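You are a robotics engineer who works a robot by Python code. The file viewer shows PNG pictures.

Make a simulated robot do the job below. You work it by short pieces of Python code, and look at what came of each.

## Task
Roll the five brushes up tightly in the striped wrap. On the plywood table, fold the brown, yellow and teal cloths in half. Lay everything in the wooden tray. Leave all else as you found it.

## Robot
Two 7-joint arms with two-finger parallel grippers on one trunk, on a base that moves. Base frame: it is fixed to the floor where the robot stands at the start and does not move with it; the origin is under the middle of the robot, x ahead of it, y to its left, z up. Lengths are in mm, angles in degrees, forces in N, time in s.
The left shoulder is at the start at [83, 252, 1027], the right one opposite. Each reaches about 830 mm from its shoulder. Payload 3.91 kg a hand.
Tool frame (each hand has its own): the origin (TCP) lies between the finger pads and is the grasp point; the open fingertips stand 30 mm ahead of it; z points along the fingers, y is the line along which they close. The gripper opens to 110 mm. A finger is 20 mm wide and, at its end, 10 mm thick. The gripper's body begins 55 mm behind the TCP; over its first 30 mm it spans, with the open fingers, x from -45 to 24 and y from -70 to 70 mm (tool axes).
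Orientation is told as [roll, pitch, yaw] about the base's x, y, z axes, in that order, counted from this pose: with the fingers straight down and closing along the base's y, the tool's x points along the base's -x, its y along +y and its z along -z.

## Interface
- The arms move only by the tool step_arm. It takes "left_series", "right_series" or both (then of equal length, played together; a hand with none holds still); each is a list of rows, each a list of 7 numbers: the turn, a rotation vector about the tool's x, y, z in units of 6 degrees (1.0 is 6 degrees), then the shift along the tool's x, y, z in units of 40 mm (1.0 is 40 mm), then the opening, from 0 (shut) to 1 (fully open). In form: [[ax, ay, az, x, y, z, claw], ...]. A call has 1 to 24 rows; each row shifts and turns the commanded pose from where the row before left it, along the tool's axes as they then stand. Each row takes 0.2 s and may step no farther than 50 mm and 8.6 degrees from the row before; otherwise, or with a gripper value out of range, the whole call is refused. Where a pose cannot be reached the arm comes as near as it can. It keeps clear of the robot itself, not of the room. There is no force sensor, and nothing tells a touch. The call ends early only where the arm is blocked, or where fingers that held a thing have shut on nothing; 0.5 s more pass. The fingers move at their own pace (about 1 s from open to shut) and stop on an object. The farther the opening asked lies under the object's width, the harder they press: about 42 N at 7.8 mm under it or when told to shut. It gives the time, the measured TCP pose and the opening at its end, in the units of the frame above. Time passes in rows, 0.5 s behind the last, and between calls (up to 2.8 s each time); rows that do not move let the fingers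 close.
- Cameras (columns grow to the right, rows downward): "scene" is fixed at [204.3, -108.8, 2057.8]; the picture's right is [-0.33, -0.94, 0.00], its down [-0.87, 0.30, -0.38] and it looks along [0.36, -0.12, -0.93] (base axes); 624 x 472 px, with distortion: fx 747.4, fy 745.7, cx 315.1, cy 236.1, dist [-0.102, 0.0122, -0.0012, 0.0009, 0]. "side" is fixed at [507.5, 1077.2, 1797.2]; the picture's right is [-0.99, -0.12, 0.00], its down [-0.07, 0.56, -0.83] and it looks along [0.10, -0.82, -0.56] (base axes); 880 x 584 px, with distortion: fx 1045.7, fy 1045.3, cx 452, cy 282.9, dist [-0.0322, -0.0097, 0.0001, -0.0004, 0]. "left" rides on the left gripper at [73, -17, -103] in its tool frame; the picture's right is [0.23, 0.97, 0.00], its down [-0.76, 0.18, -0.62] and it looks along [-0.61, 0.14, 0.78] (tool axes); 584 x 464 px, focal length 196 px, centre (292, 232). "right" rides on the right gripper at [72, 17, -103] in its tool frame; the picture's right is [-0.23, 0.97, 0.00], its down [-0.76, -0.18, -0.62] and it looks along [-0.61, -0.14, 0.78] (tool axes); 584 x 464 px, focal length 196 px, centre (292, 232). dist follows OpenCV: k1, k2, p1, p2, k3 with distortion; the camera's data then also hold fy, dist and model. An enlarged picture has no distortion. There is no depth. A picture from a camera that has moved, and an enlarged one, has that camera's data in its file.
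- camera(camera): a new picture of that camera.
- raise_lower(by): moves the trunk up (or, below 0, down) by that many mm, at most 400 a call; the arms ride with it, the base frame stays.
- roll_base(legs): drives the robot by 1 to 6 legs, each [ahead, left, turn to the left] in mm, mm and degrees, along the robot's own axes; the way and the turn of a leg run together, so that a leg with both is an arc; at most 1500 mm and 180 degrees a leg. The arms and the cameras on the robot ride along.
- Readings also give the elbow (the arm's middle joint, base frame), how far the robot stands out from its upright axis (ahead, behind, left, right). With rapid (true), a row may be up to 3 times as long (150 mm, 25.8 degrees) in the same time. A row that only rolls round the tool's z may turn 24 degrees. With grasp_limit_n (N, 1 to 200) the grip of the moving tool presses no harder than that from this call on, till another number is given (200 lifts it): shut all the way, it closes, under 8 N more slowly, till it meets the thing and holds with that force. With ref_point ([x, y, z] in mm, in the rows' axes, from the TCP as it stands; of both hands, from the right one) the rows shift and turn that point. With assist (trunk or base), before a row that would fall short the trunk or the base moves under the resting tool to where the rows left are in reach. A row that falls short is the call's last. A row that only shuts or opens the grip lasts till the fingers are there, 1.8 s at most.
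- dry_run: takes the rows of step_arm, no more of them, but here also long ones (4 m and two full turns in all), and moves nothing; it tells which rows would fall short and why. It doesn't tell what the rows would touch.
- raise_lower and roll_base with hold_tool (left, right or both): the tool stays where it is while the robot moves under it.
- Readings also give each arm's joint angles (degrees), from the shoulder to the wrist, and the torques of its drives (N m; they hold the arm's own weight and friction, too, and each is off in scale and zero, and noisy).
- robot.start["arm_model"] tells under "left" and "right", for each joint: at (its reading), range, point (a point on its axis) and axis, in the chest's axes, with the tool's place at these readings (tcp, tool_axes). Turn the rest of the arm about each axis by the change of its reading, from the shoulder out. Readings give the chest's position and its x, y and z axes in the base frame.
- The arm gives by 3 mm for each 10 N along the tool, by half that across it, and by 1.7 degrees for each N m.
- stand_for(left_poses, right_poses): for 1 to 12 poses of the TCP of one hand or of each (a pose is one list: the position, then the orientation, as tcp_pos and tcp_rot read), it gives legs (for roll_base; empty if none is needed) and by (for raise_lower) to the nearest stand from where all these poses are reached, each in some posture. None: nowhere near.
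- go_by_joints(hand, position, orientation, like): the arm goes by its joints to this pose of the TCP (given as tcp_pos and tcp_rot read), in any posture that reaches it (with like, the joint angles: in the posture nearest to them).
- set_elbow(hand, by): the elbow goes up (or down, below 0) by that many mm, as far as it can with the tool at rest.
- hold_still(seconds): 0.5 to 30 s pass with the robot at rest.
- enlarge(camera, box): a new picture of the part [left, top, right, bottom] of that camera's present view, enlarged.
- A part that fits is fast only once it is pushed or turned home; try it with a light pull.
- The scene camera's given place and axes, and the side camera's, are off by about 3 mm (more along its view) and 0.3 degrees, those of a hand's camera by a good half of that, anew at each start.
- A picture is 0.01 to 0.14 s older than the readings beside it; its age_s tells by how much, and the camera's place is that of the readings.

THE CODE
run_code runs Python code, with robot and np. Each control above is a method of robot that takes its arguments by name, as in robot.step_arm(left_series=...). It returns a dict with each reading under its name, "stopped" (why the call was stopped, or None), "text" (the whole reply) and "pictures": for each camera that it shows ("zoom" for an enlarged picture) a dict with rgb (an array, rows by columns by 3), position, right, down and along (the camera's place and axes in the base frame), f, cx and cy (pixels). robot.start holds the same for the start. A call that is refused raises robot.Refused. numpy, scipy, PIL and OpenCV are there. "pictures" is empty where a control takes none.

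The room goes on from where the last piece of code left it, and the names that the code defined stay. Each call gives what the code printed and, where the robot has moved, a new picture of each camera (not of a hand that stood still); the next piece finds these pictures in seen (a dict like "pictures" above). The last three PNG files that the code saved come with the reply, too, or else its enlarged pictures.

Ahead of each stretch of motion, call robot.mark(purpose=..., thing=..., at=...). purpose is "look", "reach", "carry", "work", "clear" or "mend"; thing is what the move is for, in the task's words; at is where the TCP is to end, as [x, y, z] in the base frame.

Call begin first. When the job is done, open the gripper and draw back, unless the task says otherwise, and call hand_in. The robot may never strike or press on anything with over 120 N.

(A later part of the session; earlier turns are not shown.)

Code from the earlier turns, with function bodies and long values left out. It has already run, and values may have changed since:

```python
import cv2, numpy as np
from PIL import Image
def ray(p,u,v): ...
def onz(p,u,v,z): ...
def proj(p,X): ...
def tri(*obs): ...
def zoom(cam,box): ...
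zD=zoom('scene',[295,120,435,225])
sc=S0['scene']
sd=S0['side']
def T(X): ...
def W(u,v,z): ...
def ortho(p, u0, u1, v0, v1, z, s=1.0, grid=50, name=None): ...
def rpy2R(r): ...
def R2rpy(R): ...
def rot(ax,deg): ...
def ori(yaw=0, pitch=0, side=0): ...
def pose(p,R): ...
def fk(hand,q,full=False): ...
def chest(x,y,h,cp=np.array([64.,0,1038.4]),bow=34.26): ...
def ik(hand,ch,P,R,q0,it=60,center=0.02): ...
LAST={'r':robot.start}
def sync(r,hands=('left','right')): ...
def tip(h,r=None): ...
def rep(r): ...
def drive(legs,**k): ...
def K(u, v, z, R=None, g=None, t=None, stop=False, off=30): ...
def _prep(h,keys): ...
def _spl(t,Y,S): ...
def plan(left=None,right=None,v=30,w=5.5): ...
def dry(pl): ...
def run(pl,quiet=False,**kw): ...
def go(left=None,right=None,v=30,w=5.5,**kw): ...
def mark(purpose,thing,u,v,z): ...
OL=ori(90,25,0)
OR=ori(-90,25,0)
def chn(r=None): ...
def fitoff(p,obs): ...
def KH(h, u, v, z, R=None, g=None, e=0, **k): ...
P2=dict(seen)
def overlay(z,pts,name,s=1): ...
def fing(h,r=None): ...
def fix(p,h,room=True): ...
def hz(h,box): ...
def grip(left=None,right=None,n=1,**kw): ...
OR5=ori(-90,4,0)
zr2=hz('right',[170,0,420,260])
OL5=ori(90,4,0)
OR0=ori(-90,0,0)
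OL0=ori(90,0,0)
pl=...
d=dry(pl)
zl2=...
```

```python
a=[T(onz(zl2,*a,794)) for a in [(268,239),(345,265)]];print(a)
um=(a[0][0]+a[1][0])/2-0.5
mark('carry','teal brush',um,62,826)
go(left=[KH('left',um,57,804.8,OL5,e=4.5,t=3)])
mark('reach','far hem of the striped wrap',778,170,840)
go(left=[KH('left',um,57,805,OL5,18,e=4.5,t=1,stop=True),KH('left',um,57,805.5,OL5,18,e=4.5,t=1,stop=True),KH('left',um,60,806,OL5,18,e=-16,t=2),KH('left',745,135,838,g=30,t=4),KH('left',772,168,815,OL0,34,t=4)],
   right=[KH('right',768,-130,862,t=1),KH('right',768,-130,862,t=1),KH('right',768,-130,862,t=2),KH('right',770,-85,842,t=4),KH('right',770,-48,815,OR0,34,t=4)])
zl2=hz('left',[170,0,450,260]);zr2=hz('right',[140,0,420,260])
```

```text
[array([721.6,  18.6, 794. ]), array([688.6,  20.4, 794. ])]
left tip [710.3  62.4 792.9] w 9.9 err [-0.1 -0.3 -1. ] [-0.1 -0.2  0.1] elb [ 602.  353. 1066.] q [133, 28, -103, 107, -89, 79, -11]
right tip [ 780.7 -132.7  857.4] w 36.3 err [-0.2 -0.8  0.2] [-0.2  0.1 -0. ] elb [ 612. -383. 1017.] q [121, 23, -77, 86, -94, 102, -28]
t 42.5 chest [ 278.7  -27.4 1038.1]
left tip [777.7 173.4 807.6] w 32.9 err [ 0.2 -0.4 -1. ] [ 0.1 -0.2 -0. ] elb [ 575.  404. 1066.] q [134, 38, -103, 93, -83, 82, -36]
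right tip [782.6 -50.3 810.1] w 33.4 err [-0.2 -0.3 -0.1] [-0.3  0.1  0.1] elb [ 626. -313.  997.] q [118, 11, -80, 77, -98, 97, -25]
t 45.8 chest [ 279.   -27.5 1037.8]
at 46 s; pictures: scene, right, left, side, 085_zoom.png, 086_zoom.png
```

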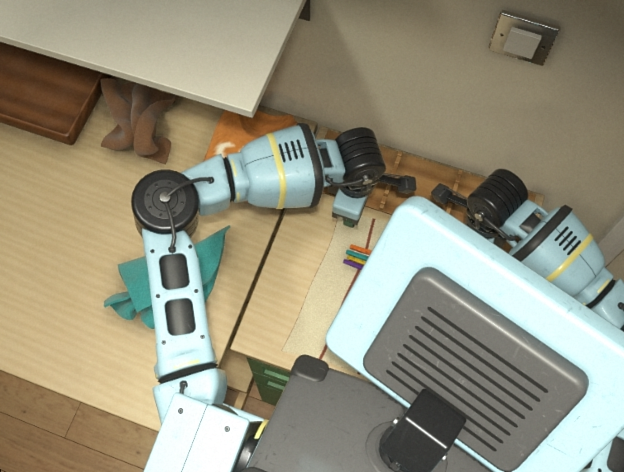

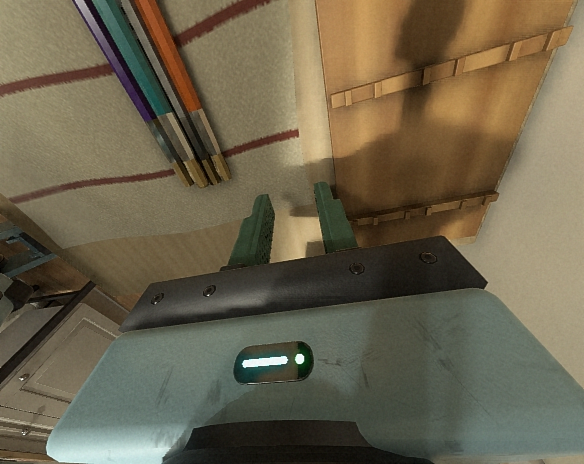

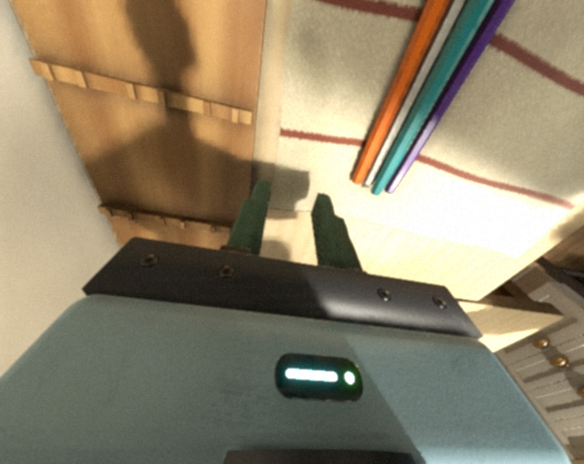

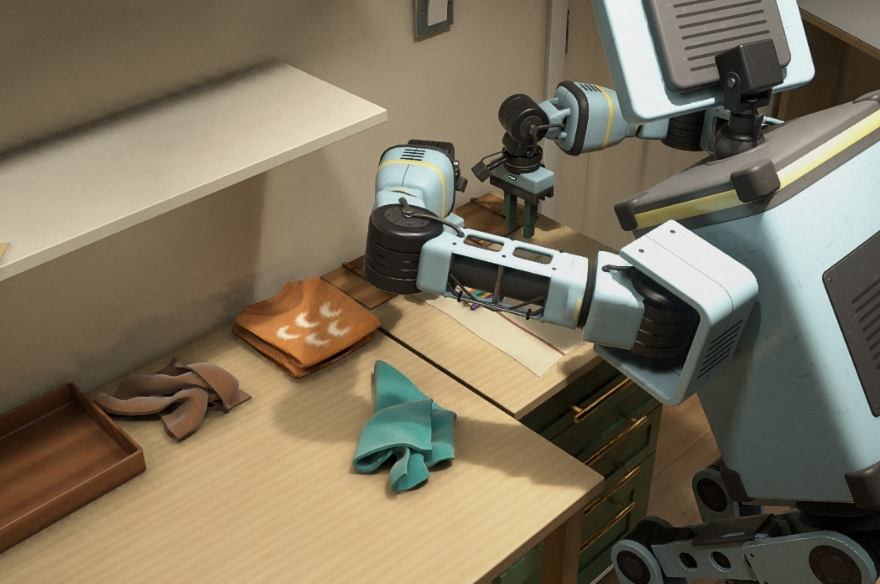

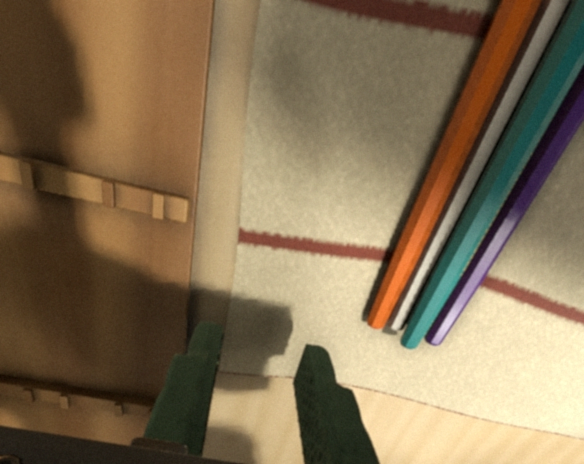

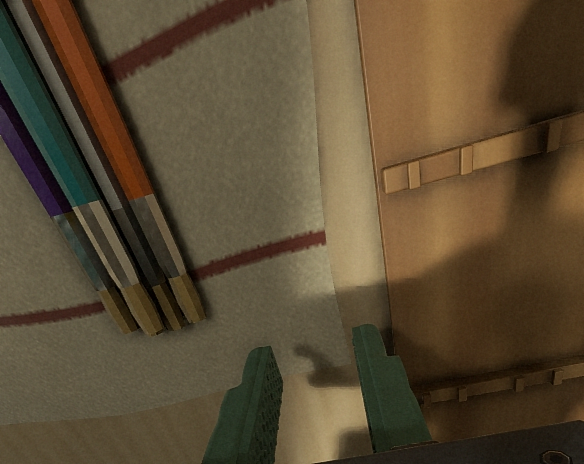

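```python
print('L hem',[T(onz(zl2,*a,787.3)) for a in [(239,235),(230,300),(221,372),(258,5)]],'board',T(onz(zl2,189,330,789)))
print('L side',[T(onz(zl2,*a,787.3)) for a in [(290,377),(400,398),(500,420)]])
print('L br',[T(onz(zl2,*a,793)) for a in [(374,326),(434,343),(515,5)]])
print('R hem',[T(onz(zr2,*a,787.3)) for a in [(325,238),(332,290),(338,355),(308,5)]],'board',T(onz(zr2,393,330,789)))
print('R side',[T(onz(zr2,*a,787.3)) for a in [(220,391),(100,410),(10,420)]])
print('R br',[T(onz(zr2,*a,793)) for a in [(197,320),(128,332),(138,198),(60,215)]])
pl_,pr_=fix(seen['left'],'left'),fix(seen['right'],'right')
print(tri((pl_,280,131),(fix(P2['left'],'left'),362,157)),T(tri((zl2,239,235),(fix(P2['left'],'left'),362,157))[0]))
print(T(tri((zr2,325,238),(fix(P2['right'],'right'),213,160))[0]))
print(LAST['r']['left_joint torques'],LAST['r']['right_joint torques'])
```

```text
L hem [array([790.1, 129.4, 787.3]), array([788.9, 157.1, 787.3]), array([786.7, 196.6, 787.3]), array([796.6,  66.2, 787.3])] board [805.6 175.6 789. ]
L side [array([750.2, 191.1, 787.3]), array([686.3, 190.3, 787.3]), array([621.7, 191.4, 787.3])]
L br [array([721.3, 151.7, 793. ]), array([689.4, 153.1, 793. ]), array([723.7,  50.4, 793. ])]
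R hem [array([783.3,  -9.6, 787.3]), array([782. , -31.5, 787.3]), array([778.5, -65.1, 787.3]), array([791.5,  54.6, 787.3])] board [807.2 -56.7 789. ]
R side [array([710.4, -72.6, 787.3]), array([637.4, -69.4, 787.3]), array([580.9, -64. , 787.3])]
R br [array([718.3, -29. , 793. ]), array([683.8, -27.2, 793. ]), array([717.4,  21.1, 793. ]), array([685. ,  22.8, 793. ])]
(array([ 702.5, -389.3,  738.1]), [0.2, 0.2]) [790.5 137.9 746.8]
[784.7   8.2 868.8]
[19.04, 1.83, 7.35, -1.59, -0.1, 0.06, 0.29] [20.09, -0.7, 8.38, 1.82, 0.01, -0.02, -0.04]
at 46 s; pictures: none, as the robot has not moved
```

```python
mark('reach','far hem of the striped wrap',779,174,809)
r=go(left=[KH('left',773.8,168,793,OL0,33,t=3),KH('left',773.8,168,785.3,t=4)],right=[KH('right',766,-48,793,OR0,33,t=3),KH('right',766,-48,785.0,t=4)])
print(r['left_joint torques'],r['right_joint torques'])
zl2=hz('left',[220,120,370,240]);zr2=hz('right',[215,120,365,240])
```

```text
left tip [779.3 173.2 778.7] w 32.9 err [-0.  -0.6 -0.2] [ 0.1 -0.2 -0. ] elb [ 578.  401. 1051.] q [131, 37, -104, 92, -85, 80, -36]
right tip [779.4 -50.4 783.3] w 33.1 err [ 0.5 -0.4  3.1] [-0.3 -0.1  0.2] elb [ 625. -315.  983.] q [116, 11, -82, 78, -100, 95, -25]
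t 47.3 chest [ 278.5  -27.6 1037.9]
[19.18, 1.09, 7.55, -1.65, -0.09, 0.04, 0.27] [17.05, -1.25, 6.24, 1.01, -0.16, -0.28, -0.03]
at 47 s; pictures: scene, right, left, side, 089_zoom.png, 090_zoom.png
```

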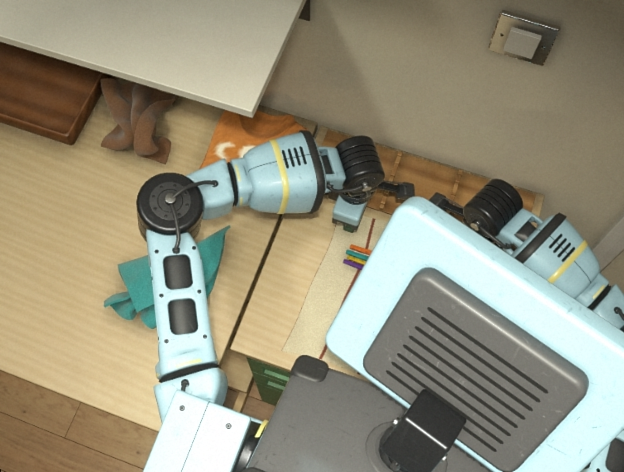

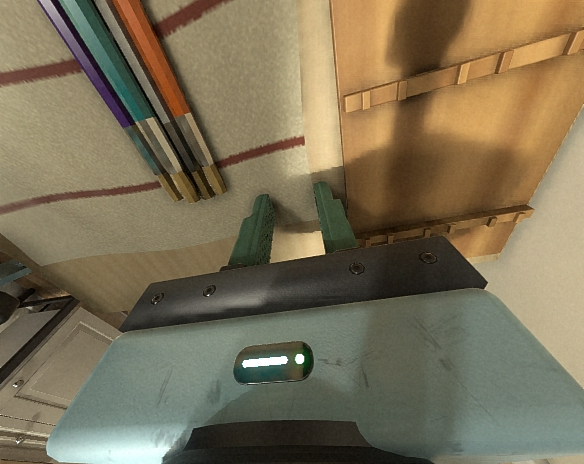

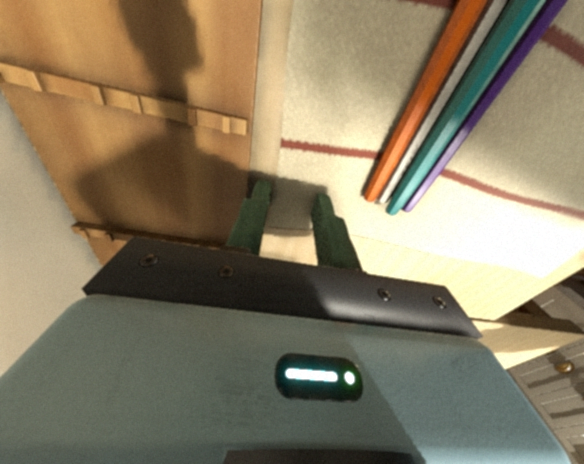

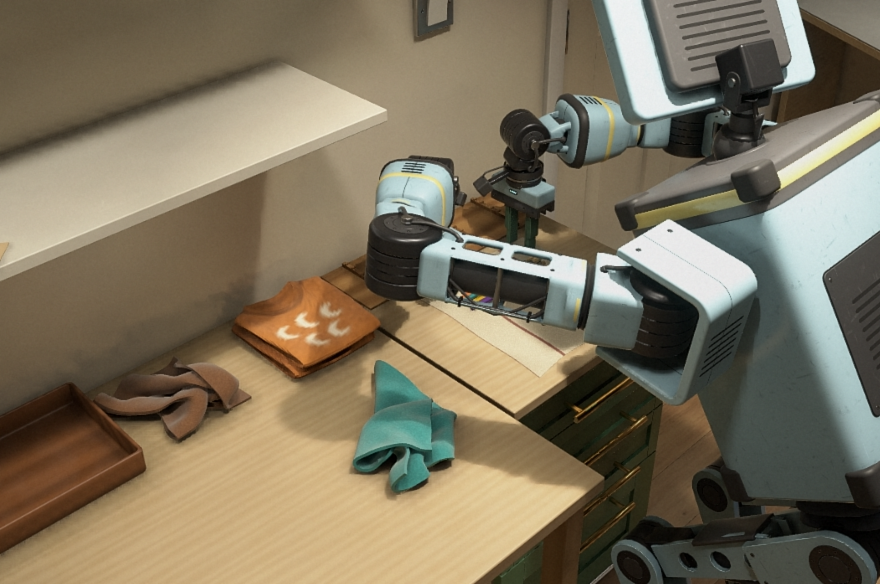

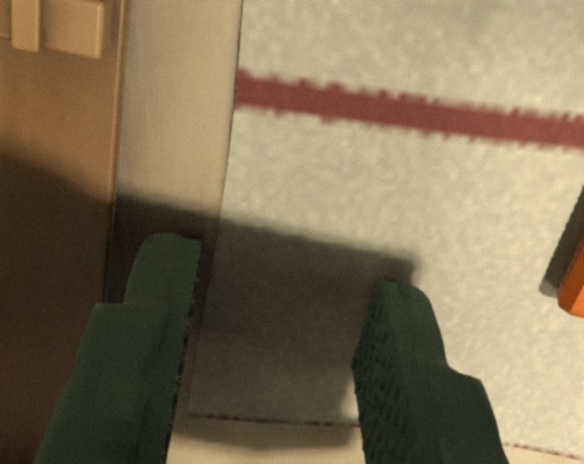

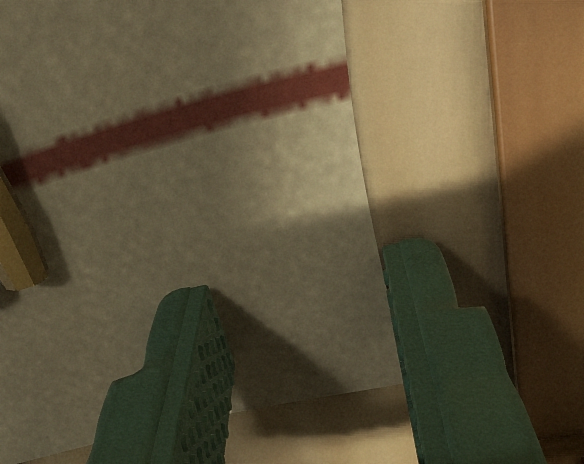

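```python
r=go(left=[KH('left',773.8,168,780.3,t=3)],right=[KH('right',766,-48,785.8,t=3)])
print(r['left_joint torques'],r['right_joint torques'])
zl2=hz('left',[220,120,370,240])
```

```text
left tip [779.2 173.1 778.3] w 32.9 err [-0.  -0.7  4.4] [ 0.1 -0.1 -0. ] elb [ 579.  401. 1051.] q [131, 37, -104, 92, -85, 80, -36]
right tip [779.1 -50.4 783.4] w 33.4 err [ 0.1 -0.4  2.4] [-0.3 -0.2  0.2] elb [ 624. -315.  982.] q [116, 11, -82, 78, -100, 95, -25]
t 48.1 chest [ 278.   -27.7 1037.9]
[14.59, 0.63, 5.02, -1.85, -0.08, -0.26, 0.25] [18.93, -0.38, 7.68, 1.51, 0.28, 0.06, 0.03]
at 48 s; pictures: scene, side, 093_zoom.png
```

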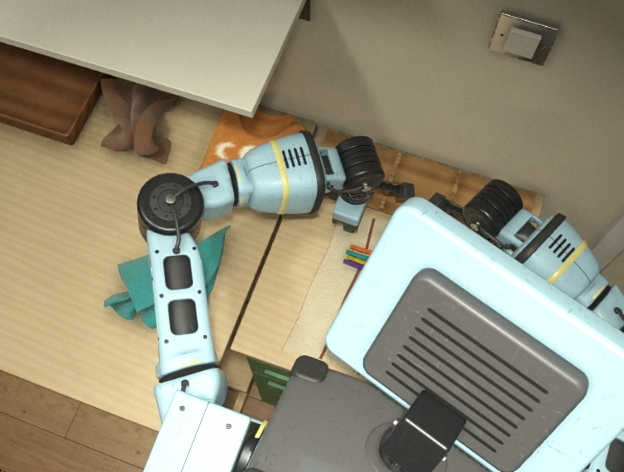

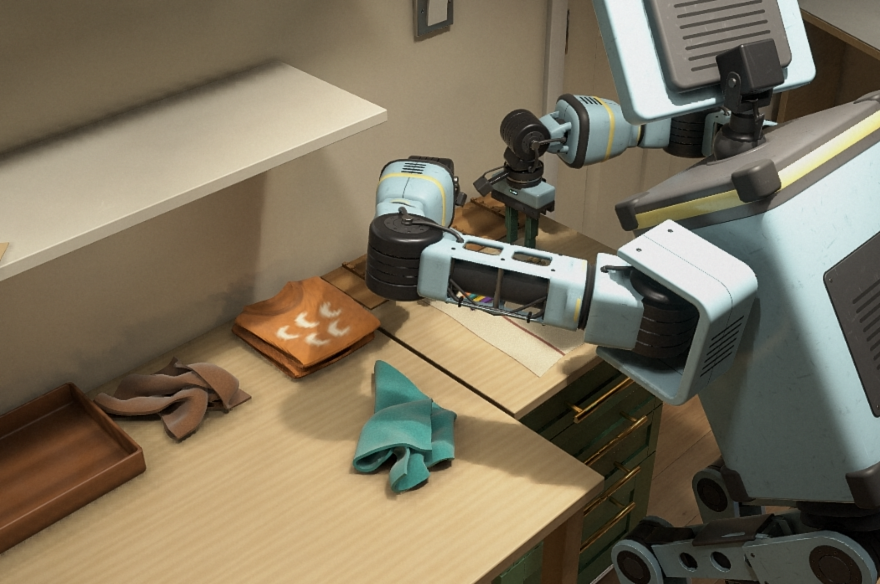

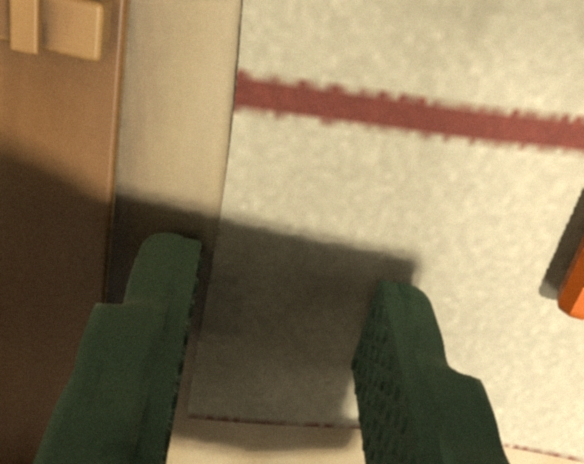

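```python
ZC={'left':784.9,'right':788.2}
def closing(h,u0,v,z,R,ws,keep=-1):
    return [KH(h,u0+keep*(ws[0]-max(w,3))/2,v,z,R,w,t=1) for w in ws[1:]]
ws=[33,29,25,21,17,13,0]
mark('work','far hem of the striped wrap',764,174,809)
r=go(left=closing('left',773.8,168,782.9,OL0,ws)+[KH('left',758.8,168,783.5,t=2)],right=closing('right',766,-48,786.2,OR0,ws)+[KH('right',751,-48,786.8,t=2)],grasp_limit_n=30)
zl2=hz('left',[200,60,420,240]);zr2=hz('right',[160,60,380,240])
```

```text
left tip [765.1 172.2 778.9] w 2.1 err [ 0.8 -1.3  1.8] [-0.2 -0.1 -0.2] elb [ 573.  409. 1051.] q [131, 39, -104, 96, -86, 80, -34]
right tip [763.9 -50.6 783.2] w 1.8 err [-0.1 -0.9  1.2] [ 0.2 -0.1 -0.1] elb [ 623. -324.  980.] q [115, 13, -81, 82, -100, 95, -22]
t 50.4 chest [ 278.6  -27.7 1037.8]
at 51 s; pictures: scene, right, left, side, 096_zoom.png, 097_zoom.png
```

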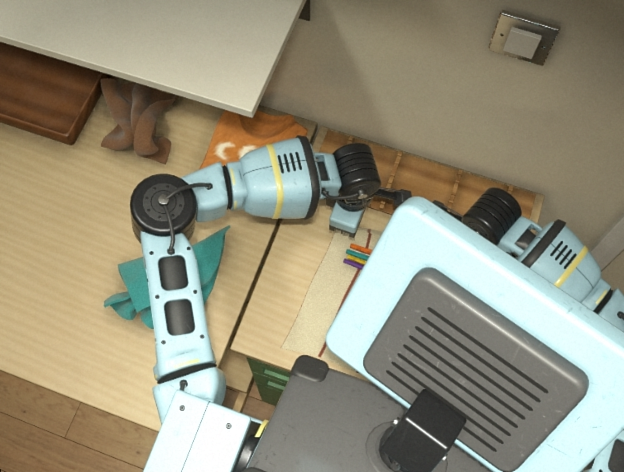

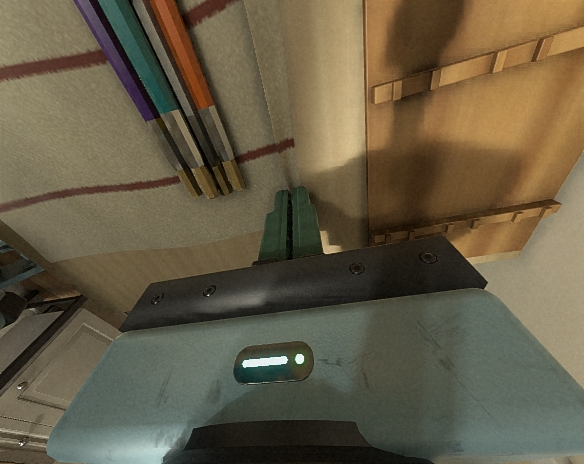

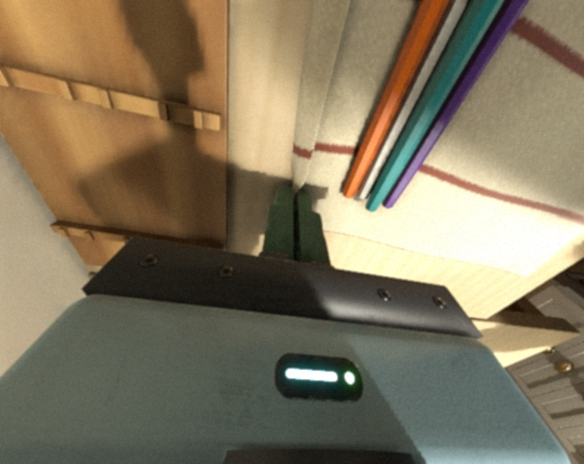

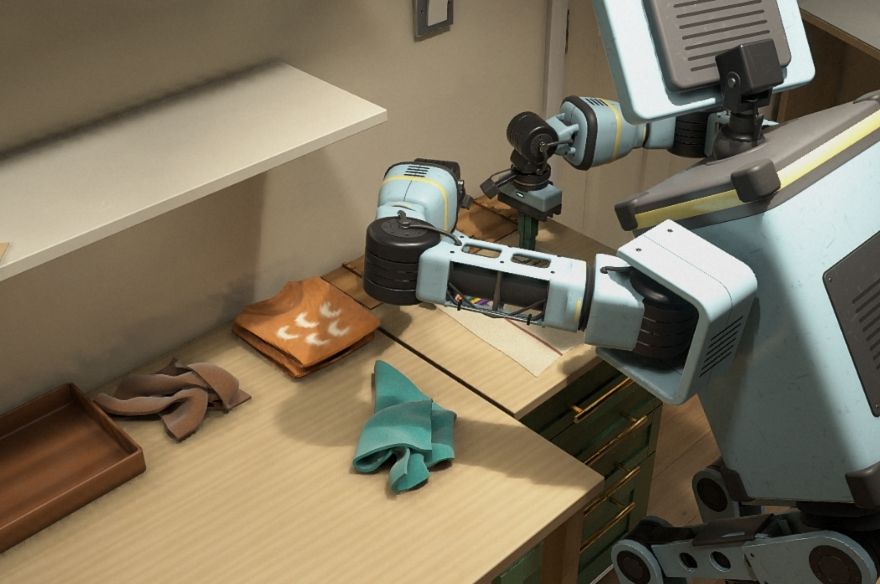

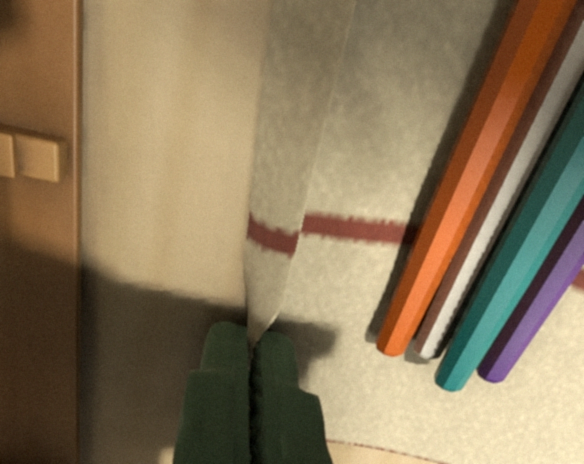

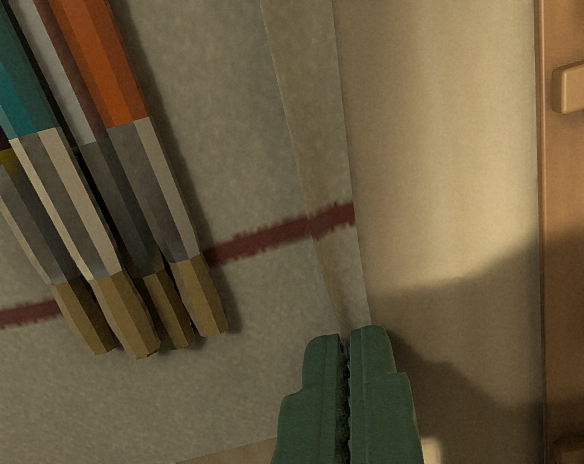

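```python
def both(pts,vl=168,vr=-48,du=-4.5,side=0):
    # pts: (u, height above the cloth, pitch, grip, rows); u as the left hand sees it
    L=[KH('left',u,vl,ZC['left']+z,ori(90,p,side),g,t=t) for u,z,p,g,t in pts]
    R=[KH('right',u+du,vr,ZC['right']+z,ori(-90,p,-side),g,t=t) for u,z,p,g,t in pts]
    return dict(left=L,right=R)
pl=plan(**both([(752,16,5,0,3),(736,30,14,0,3),(712,33,24,0,3),(686,29,34,0,4)],vl=168.5,vr=-48.5))
d=dry(pl)
if 'every row' in d['text']:
    mark('work','striped wrap',675,174,832);run(pl)
    zl2=hz('left',[170,0,450,260]);zr2=hz('right',[140,0,420,260])
```

```text
dry 13 rows: every row is in reach
left tip [691.3 172.9 807.5] w 1.8 err [-0.1 -1.1  0. ] [-0.3  0.  -0.2] elb [ 519.  472. 1058.] q [135, 53, -110, 139, -130, 77, 4]
right tip [694.1 -50.2 812.4] w 1.8 err [-0.3  0.   0. ] [ 0.3 -0.  -0.1] elb [ 619. -356.  995.] q [119, 18, -91, 123, -129, 98, 12]
t 54.4 chest [ 278.7  -27.5 1038.4]
at 54 s; pictures: scene, right, left, side, 101_zoom.png, 102_zoom.png
```

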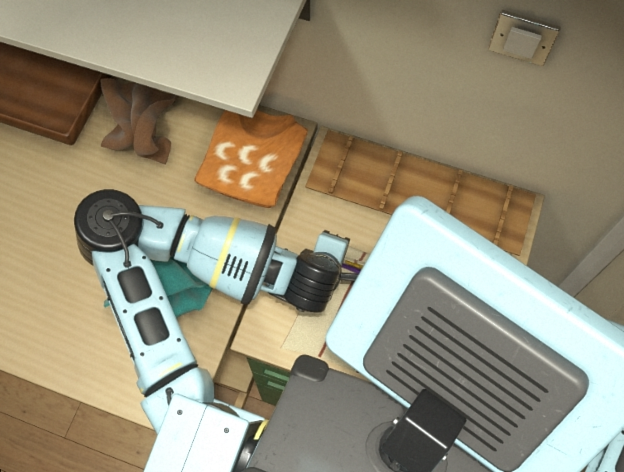

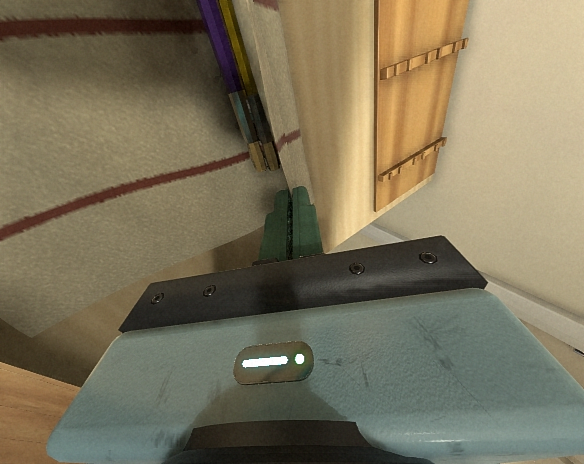

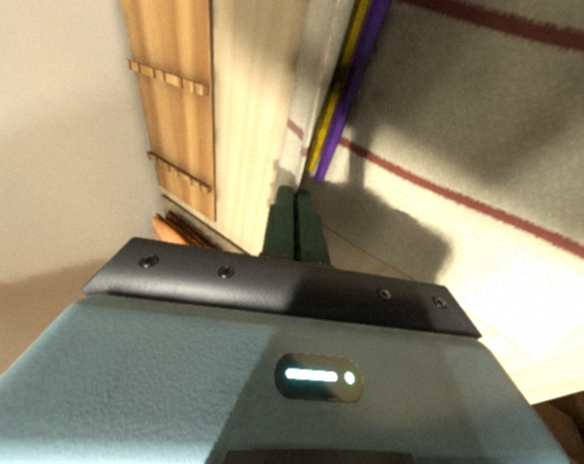

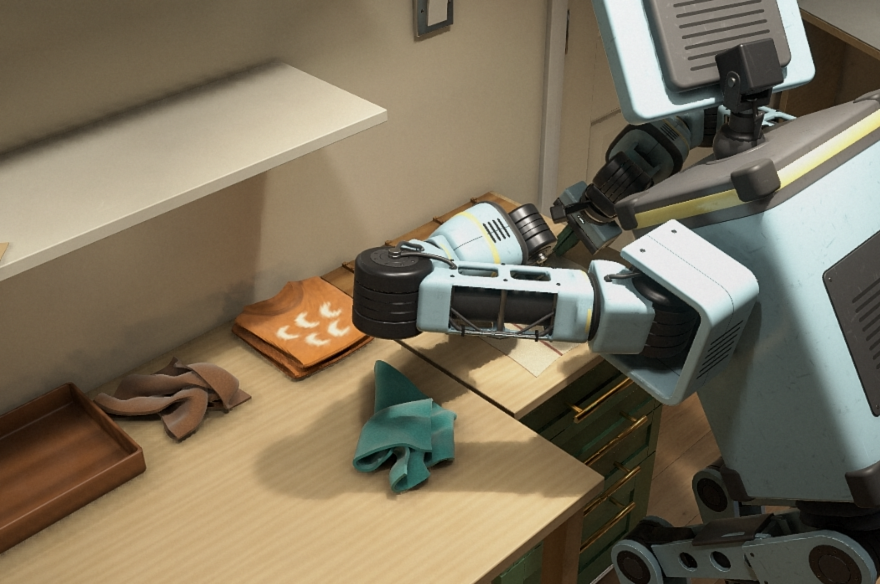

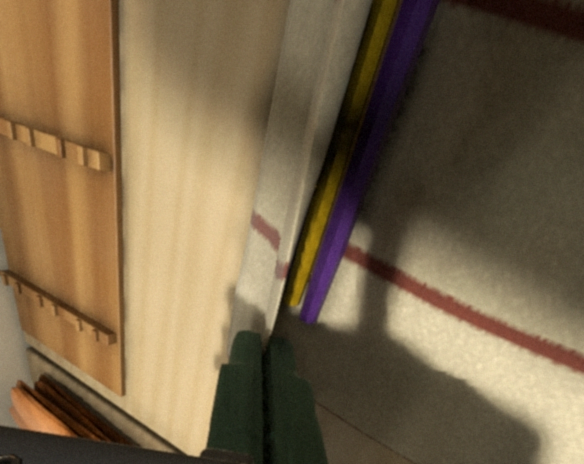

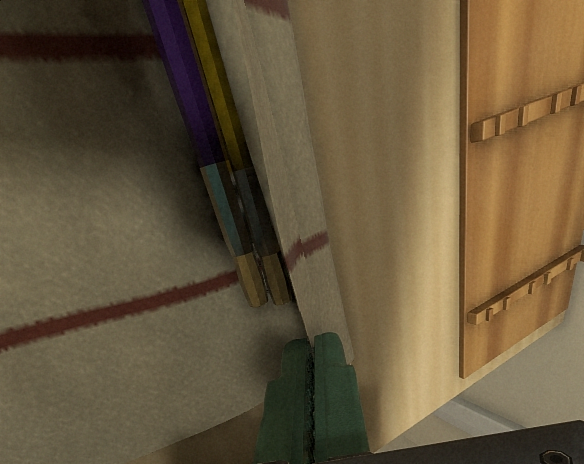

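```python
pl_,pr_=fix(seen['left'],'left'),fix(seen['right'],'right')
print('L',[T(onz(zl2,*a,793)) for a in [(310,321),(295,307),(420,5),(384,5)]])
print('R',[T(onz(zr2,*a,793)) for a in [(211,165),(257,305),(236,170),(282,303)]])
print('near corner side',T(onz(seen['side'],536,376,787)),T(onz(sd,541,376,787)))
print('near corner R',T(onz(pr_,30,337,787.3)))
ortho(pl_,450,850,-120,260,790,2,name='a.png');ortho(pr_,450,850,-120,260,790,2,name='b.png');
```

```text
L [array([676.5, 152.3, 793. ]), array([685.2, 149.5, 793. ]), array([675.5,  58.1, 793. ]), array([685.9,  58.9, 793. ])]
R [array([673.4,  25. , 793. ]), array([672.5, -25.5, 793. ]), array([681.8,  21.5, 793. ]), array([684. , -29.4, 793. ])]
near corner side [505.  206.7 787. ] [499.6 201.3 787. ]
near corner R [497.7 -60.1 787.3]
at 54 s; pictures: a.png, b.png
```

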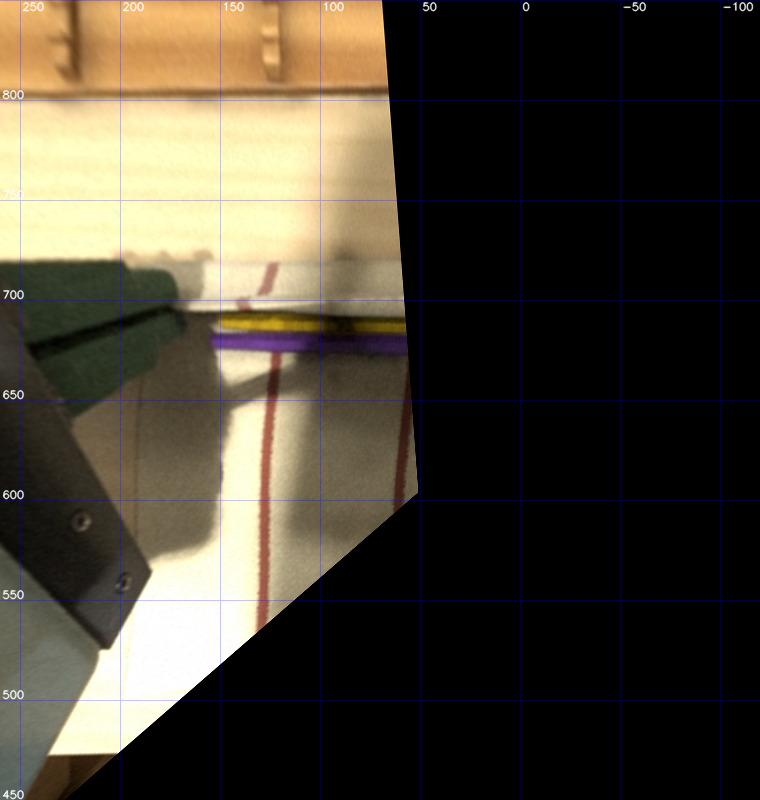

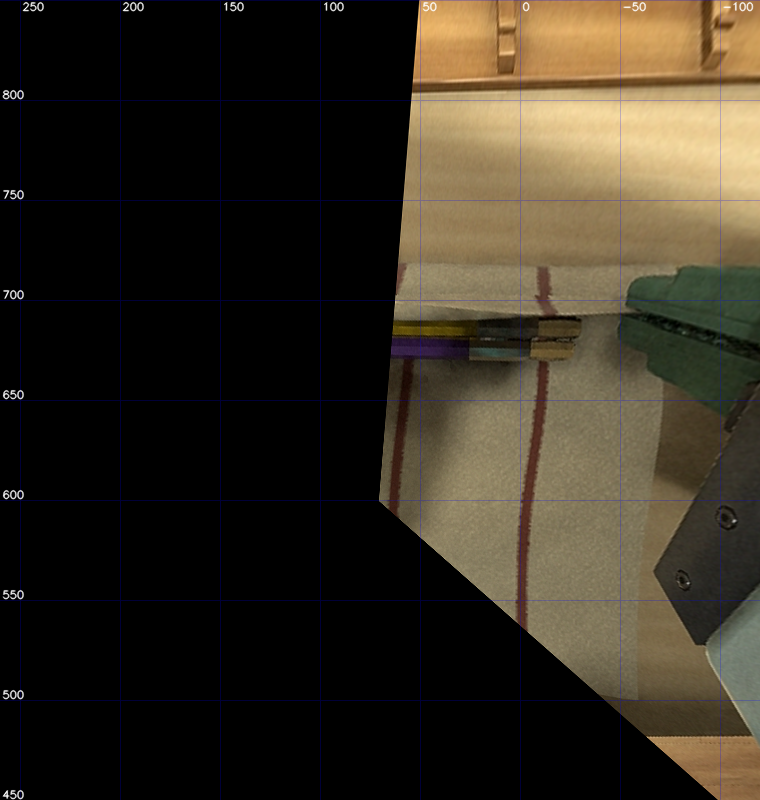

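```python
pl=plan(**both([(668,22,29,0,3),(654,13,24,0,3),(647,5,21,0,3)],vl=168.5,vr=-48.5,du=-3))
d=dry(pl)
if 'every row' in d['text']:
    mark('work','striped wrap',642,174,812);run(pl)
    zl2=hz('left',[170,0,450,260]);zr2=hz('right',[140,0,420,260])
```

```text
dry 9 rows: every row is in reach
left tip [653.1 172.7 783.3] w 2.1 err [ 0.6 -1.2 -0.2] [-0.5 -0.2 -0.3] elb [ 519.  472. 1054.] q [134, 53, -109, 138, -116, 77, 0]
right tip [656.  -50.3 788.3] w 1.8 err [-1.  -0.  -0.1] [ 0.1 -0.3 -0. ] elb [ 617. -356.  978.] q [115, 18, -88, 122, -119, 98, 11]
t 56.6 chest [ 278.7  -27.4 1038.4]
at 57 s; pictures: scene, right, left, side, 106_zoom.png, 107_zoom.png
```

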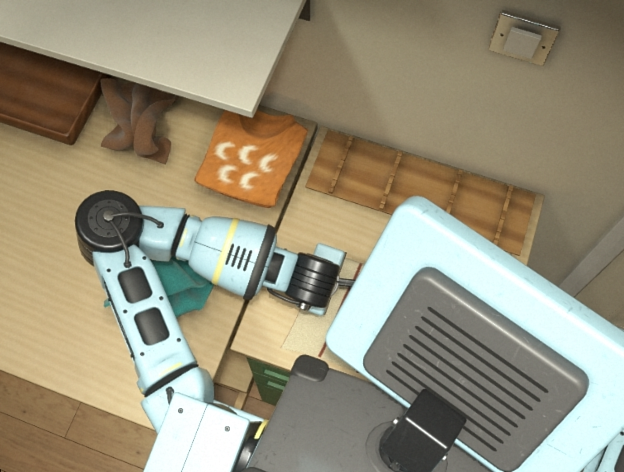

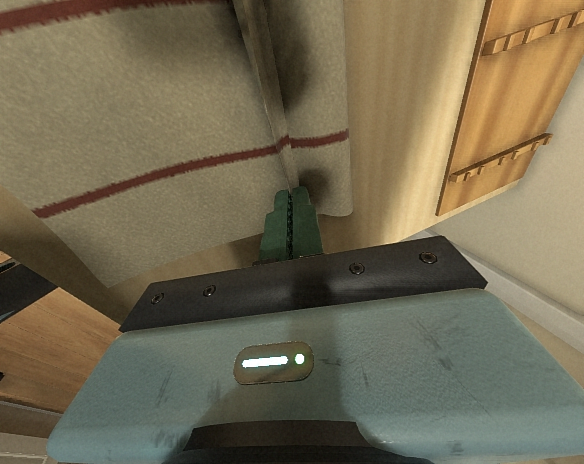

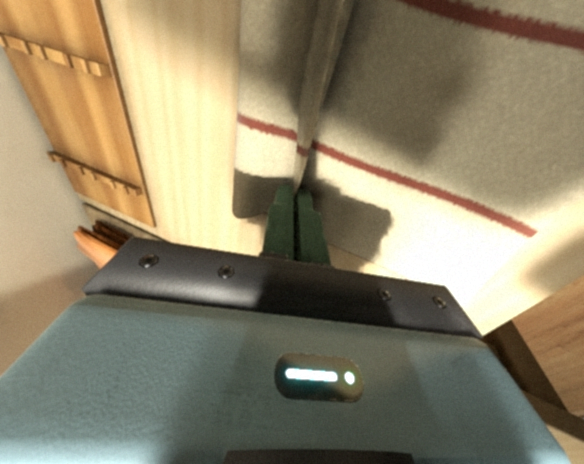

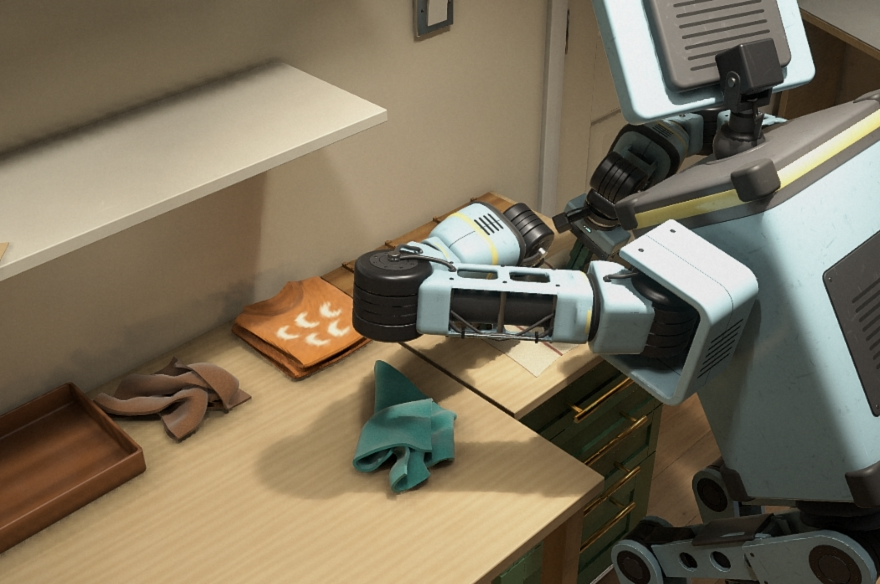

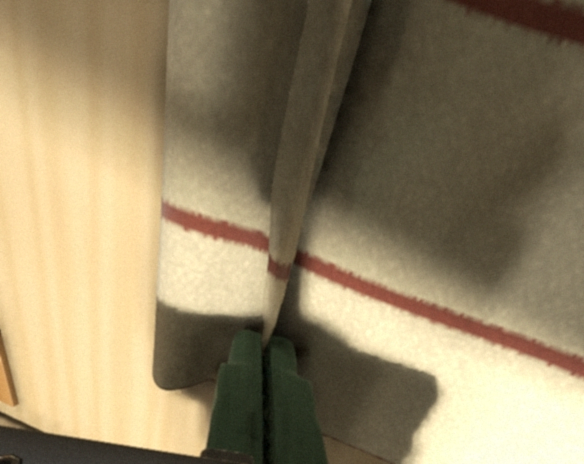

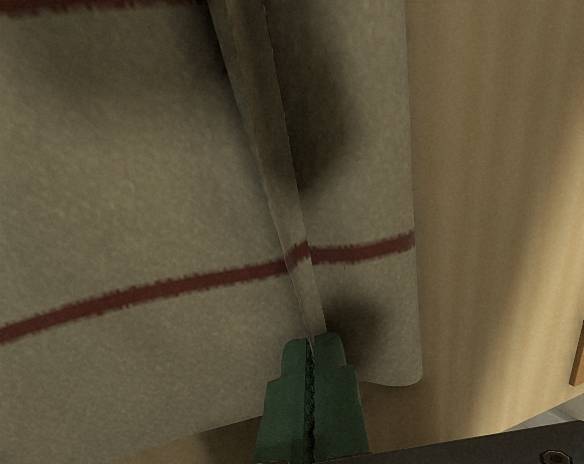

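```python
def tang(p,u,v,r,z0=787.3):
    # centre u of a cylinder of radius r lying on the table whose far silhouette passes this pixel
    o,d=ray(p,u,v);o=T(o);d=T(d);n=np.array([-d[2],d[0]]);n/=np.linalg.norm(n)
    if n[0]<0:n=-n
    return (n@np.array([o[0],o[2]])-r-n[1]*(z0+r))/n[0]
print([ (tang(zl2,*a,7),T(onz(zl2,*a,795))[1]) for a in [(168,5),(162,207),(154,375)]])
print([ (tang(zr2,*a,7),T(onz(zr2,*a,795))[1]) for a in [(405,5),(414,238),(422,375)]])
pl_,pr_=fix(seen['left'],'left'),fix(seen['right'],'right')
print('near',T(onz(pl_,535,235,787.3)),T(onz(pr_,37,215,787.3)))
print('pleat',[T(onz(zl2,*a,800)) for a in [(308,5),(372,5)]],[T(onz(zr2,*a,800)) for a in [(208,5),(263,5)]])
```

```text
[(np.float64(688.4815917248366), np.float64(73.21378861917194)), (np.float64(687.1254364804405), np.float64(122.69432448601721)), (np.float64(686.7656172076763), np.float64(195.2545106683644))]
[(np.float64(686.2478989193638), np.float64(46.522572884903525)), (np.float64(685.3293872292912), np.float64(-14.824615210769565)), (np.float64(685.8734241337851), np.float64(-79.11033760654132))]
near [507.5 132.5 787.3] [506.1  -1.2 787.3]
pleat [array([654.9,  68.7, 800. ]), array([639.8,  66.6, 800. ])] [array([638.2,  53.4, 800. ]), array([651.4,  51.4, 800. ])]
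at 57 s; pictures: none, as the robot has not moved
```

```python
def stripes(p,box=None):
    im=p['rgb'].astype(float);red=(im[...,0]-im[...,1])/(im[...,0]+im[...,1]+10);return red
# stripe v as a function of material u, from the start picture
z0=ortho(zD,760,800,0,220,787.3,2,grid=0)
im=ortho(sc,495,795,-90,210,787.3,2,grid=0).astype(float);red=(im[...,0]-im[...,1])/(im[...,0]+im[...,1])
for uu in range(780,670,-10):
    row=red[int((795-uu)*2)];vv=210-(np.arange(600)+.5)/2;o=[]
    for c in (130,60,-10):
        m=abs(vv-c)<18;w_=np.clip(row[m]-.12,0,None);o.append(round(float((w_*vv[m]).sum()/w_.sum()),1))
    print(uu,o)
for p,cols,rg in [(zr2,range(230,416,12),(200,310)),(zl2,range(165,360,12),(190,320))]:
    red=stripes(p);print('cam',T(p['position']))
    for c in cols:
        w_=np.clip(red[rg[0]:rg[1],c]-.13,0,None)
        if w_.sum()>0:
            r_=(w_*np.arange(*rg)).sum()/w_.sum();print(c,round(r_),T(onz(p,c,r_,787.3))[:2],T(onz(p,c,r_,807.3))[:2])
a=zoom('left',[210,60,370,240]);b=zoom('right',[230,60,390,240])
```

```text
780 [130.5, 60.4, -9.4]
770 [129.7, 60.1, -9.5]
760 [128.6, 59.6, -9.5]
750 [127.4, 58.6, -9.8]
740 [126.5, 57.6, -10.3]
730 [125.3, 56.6, -11.1]
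720 [124.8, 55.8, -11.8]
710 [124.1, 55.1, -12.6]
700 [124.1, 54.7, -13.7]
690 [124.3, 54.4, -14.2]
680 [124.9, 54.6, -14.4]
cam [610.4  24.3 922.4]
230 277 [621.8  -7.7] [620.1  -3. ]
242 274 [626.2  -8.3] [623.8  -3.5]
254 272 [630.6  -9. ] [627.6  -4. ]
266 270 [635.1  -9.7] [631.5  -4.6]
278 267 [639.8 -10. ] [635.5  -5. ]
290 258 [645.2  -8.5] [640.   -3.7]
302 250 [650.4  -7.3] [644.5  -2.6]
314 255 [654.6 -10.4] [648.   -5.3]
326 254 [659.4 -11.5] [652.1  -6.2]
338 254 [664.2 -12.9] [656.3  -7.4]
350 254 [669.2 -14.5] [660.5  -8.7]
362 252 [674.4 -15.5] [664.9  -9.6]
374 250 [679.7 -16.3] [669.4 -10.3]
386 247 [685.2 -16.6] [674.1 -10.5]
398 244 [690.7 -17.2] [678.8 -11.1]
410 239 [696.3 -17.1] [683.6 -10.9]
cam [614.4  96.2 920. ]
165 210 [698.6 125.1] [685.9 120.7]
177 216 [693.3 125.6] [681.4 121.2]
189 221 [688.  125.9] [676.9 121.4]
201 224 [682.9 125.5] [672.5 121.1]
213 229 [677.7 125.7] [668.2 121.2]
225 230 [672.8 124.8] [664.  120.5]
237 234 [667.9 124.9] [659.8 120.6]
249 238 [663.  124.5] [655.7 120.3]
261 241 [658.2 124.3] [651.6 120. ]
273 267 [651.5 131.5] [645.9 126.2]
285 273 [646.4 132.1] [641.6 126.7]
297 257 [643.6 125.6] [639.2 121.2]
309 263 [638.8 126.2] [635.1 121.6]
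321 268 [634.1 126.5] [631.1 121.9]
333 273 [629.5 126.5] [627.2 121.9]
345 279 [624.7 127.2] [623.1 122.6]
357 284 [620.1 127.5] [619.2 122.8]
at 57 s; pictures: 109_zoom.png, 110_zoom.png
```

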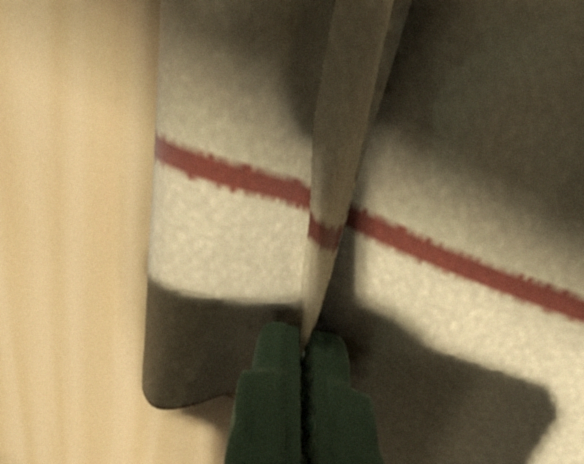

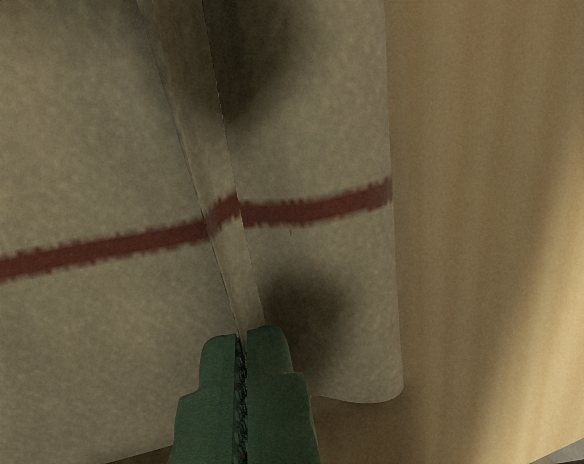

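```python
pl=plan(**both([(647,5,21,16,1),(645,6,21,20,2),(634,9,18,22,3),(634,45,10,40,4)],vl=168.5,vr=-48.5,du=-3))
d=dry(pl)
if 'every row' in d['text']:
    mark('clear','striped wrap',634,174,853);run(pl)
    zl2=hz('left',[170,0,450,260]);zr2=hz('right',[140,0,420,260])
```

```text
dry 10 rows: every row is in reach
left tip [640.  173.8 822.8] w 39.8 err [ 0.5 -0.3 -0.7] [-0.2 -0.1  0.2] elb [ 517.  469. 1080.] q [140, 52, -104, 133, -95, 80, -8]
right tip [643.5 -50.8 828.4] w 39.6 err [-0.4 -0.4 -0. ] [-0.1 -0.1 -0.2] elb [ 619. -356. 1003.] q [119, 18, -82, 117, -101, 99, 7]
t 59.6 chest [ 278.8  -27.5 1037.9]
at 60 s; pictures: scene, right, left, side, 113_zoom.png, 114_zoom.png
```

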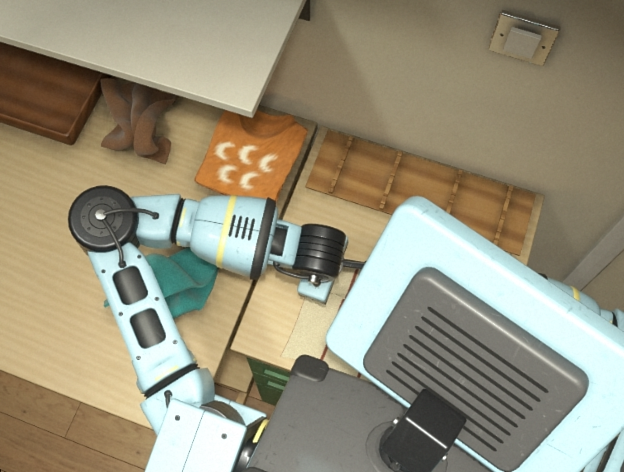

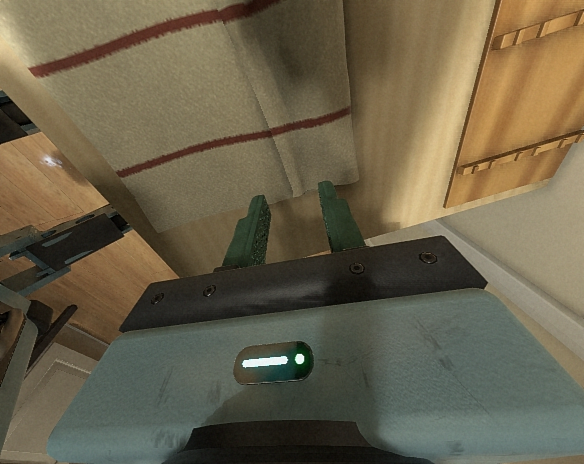

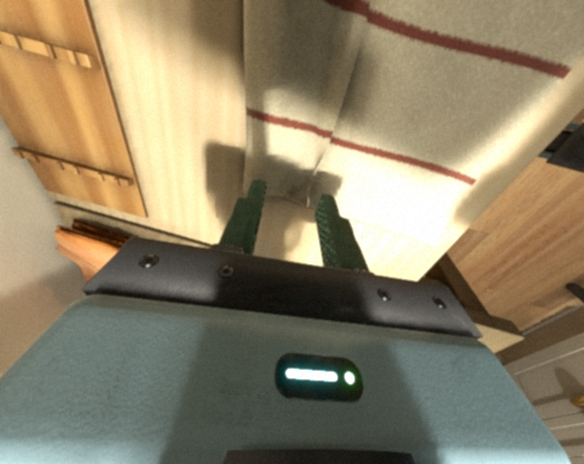

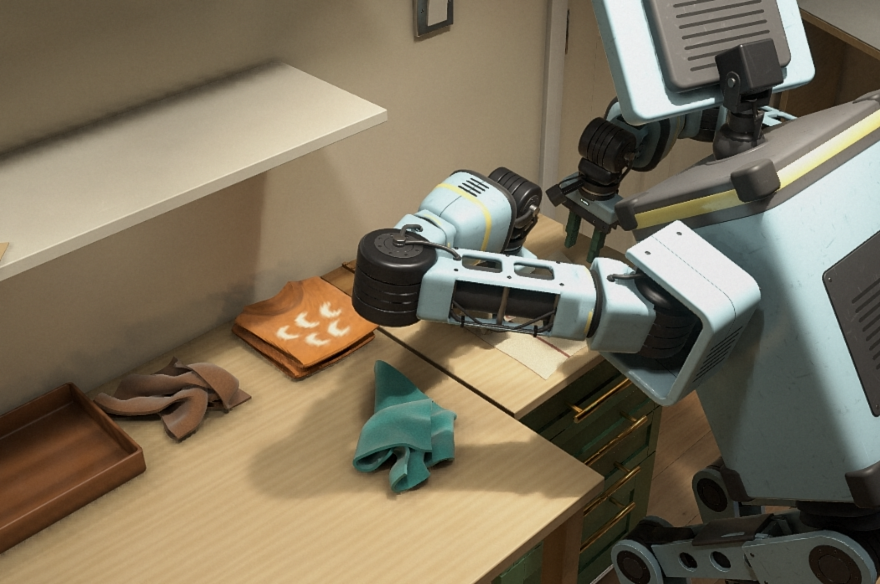

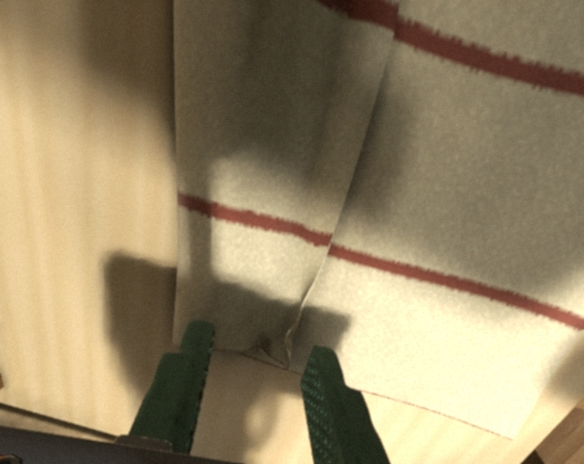

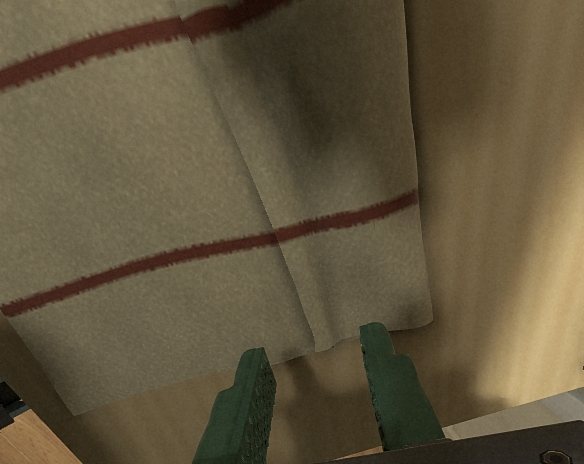

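```python
def hp(h): return fix(robot.camera(camera=h)['pictures'][h],h)
def views(u0=470,u1=790,z=790,s=2):
    a=hp('left');b=hp('right')
    Image.fromarray(np.hstack([ortho(a,u0,u1,20,230,z,s),ortho(b,u0,u1,-110,100,z,s)])).save('a.png');return a,b
pl_,pr_=views()
def profile(pl_,pr_,cols=range(240,350,6),vc=58):
    # middle stripe in each hand's picture, then intersect by matching u
    out=[]
    for p in (pl_,pr_):
        red=stripes(p);pts=[]
        for c in range(0,584,2):
            col=red[:,c];m=col>0.2;rows=np.where(m[:240])[0]
            if len(rows)==0:continue
            for g in np.split(rows,np.where(np.diff(rows)>1)[0]+1):
                if len(g)<3 or g[0]==0:continue
                r_=(col[g]*g).sum()/col[g].sum();X=T(onz(p,c,r_,788))
                if abs(X[1]-vc)<20 and 480<X[0]<790:pts.append((c,r_))
        out.append(pts)
    return out
o=profile(pl_,pr_)
for z in (788,798,808,818):
    A=np.array([T(onz(pl_,*q,z)) for q in o[0]]);Bq=np.array([T(onz(pr_,*q,z)) for q in o[1]]);A=A[np.argsort(A[:,0])];Bq=Bq[np.argsort(Bq[:,0])]
    us=np.arange(560,700,10);print(z,A[[0,-1],0],Bq[[0,-1],0],np.interp(us,A[:,0],A[:,1])-np.interp(us,Bq[:,0],Bq[:,1]))
print(us)
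print([ (round(tang(zl2,*a,7),1),T(onz(zl2,*a,795))[1].round()) for a in [(174,5),(178,200),(172,340)]])
print([ (round(tang(zr2,*a,7),1),T(onz(zr2,*a,795))[1].round()) for a in [(403,5),(417,197),(431,318)]])
print('hem',[T(onz(zl2,*a,789)) for a in [(398,20),(330,243),(289,366)]],[T(onz(zr2,*a,789)) for a in [(185,30),(275,236),(316,352)]])
```

```text
788 [500.2 625.8] [501.  639.6] [-3.8 -3.8 -3.8 -3.9 -3.9 -3.9 -3.2 -5.3 -4.7 -4.7 -4.7 -4.7 -4.7 -4.7]
798 [507.5 625.9] [507.8 638.7] [ 0.4  0.3  0.5  0.4  0.8  0.6  1.2 -0.8 -0.3 -0.3 -0.3 -0.3 -0.3 -0.3]
808 [514.7 626. ] [514.7 637.8] [4.7 4.7 4.8 4.8 4.9 5.  5.4 3.6 4.1 4.1 4.1 4.1 4.1 4.1]
818 [522.  626.1] [521.6 636.9] [9.2 9.  9.1 9.1 9.2 9.3 9.8 8.  8.4 8.4 8.4 8.4 8.4 8.4]
[560 570 580 590 600 610 620 630 640 650 660 670 680 690]
[(np.float64(687.0), np.float64(70.0)), (np.float64(680.4), np.float64(126.0)), (np.float64(677.6), np.float64(193.0))]
[(np.float64(686.0), np.float64(51.0)), (np.float64(687.8), np.float64(-8.0)), (np.float64(692.6), np.float64(-67.0))]
hem [array([621.1,  57.1, 789. ]), array([619.2, 125.6, 789. ]), array([619.2, 190.4, 789. ])] [array([619.3,  60.9, 789. ]), array([629.9,  -7.4, 789. ]), array([634.7, -70.1, 789. ])]
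at 60 s; pictures: a.png
```

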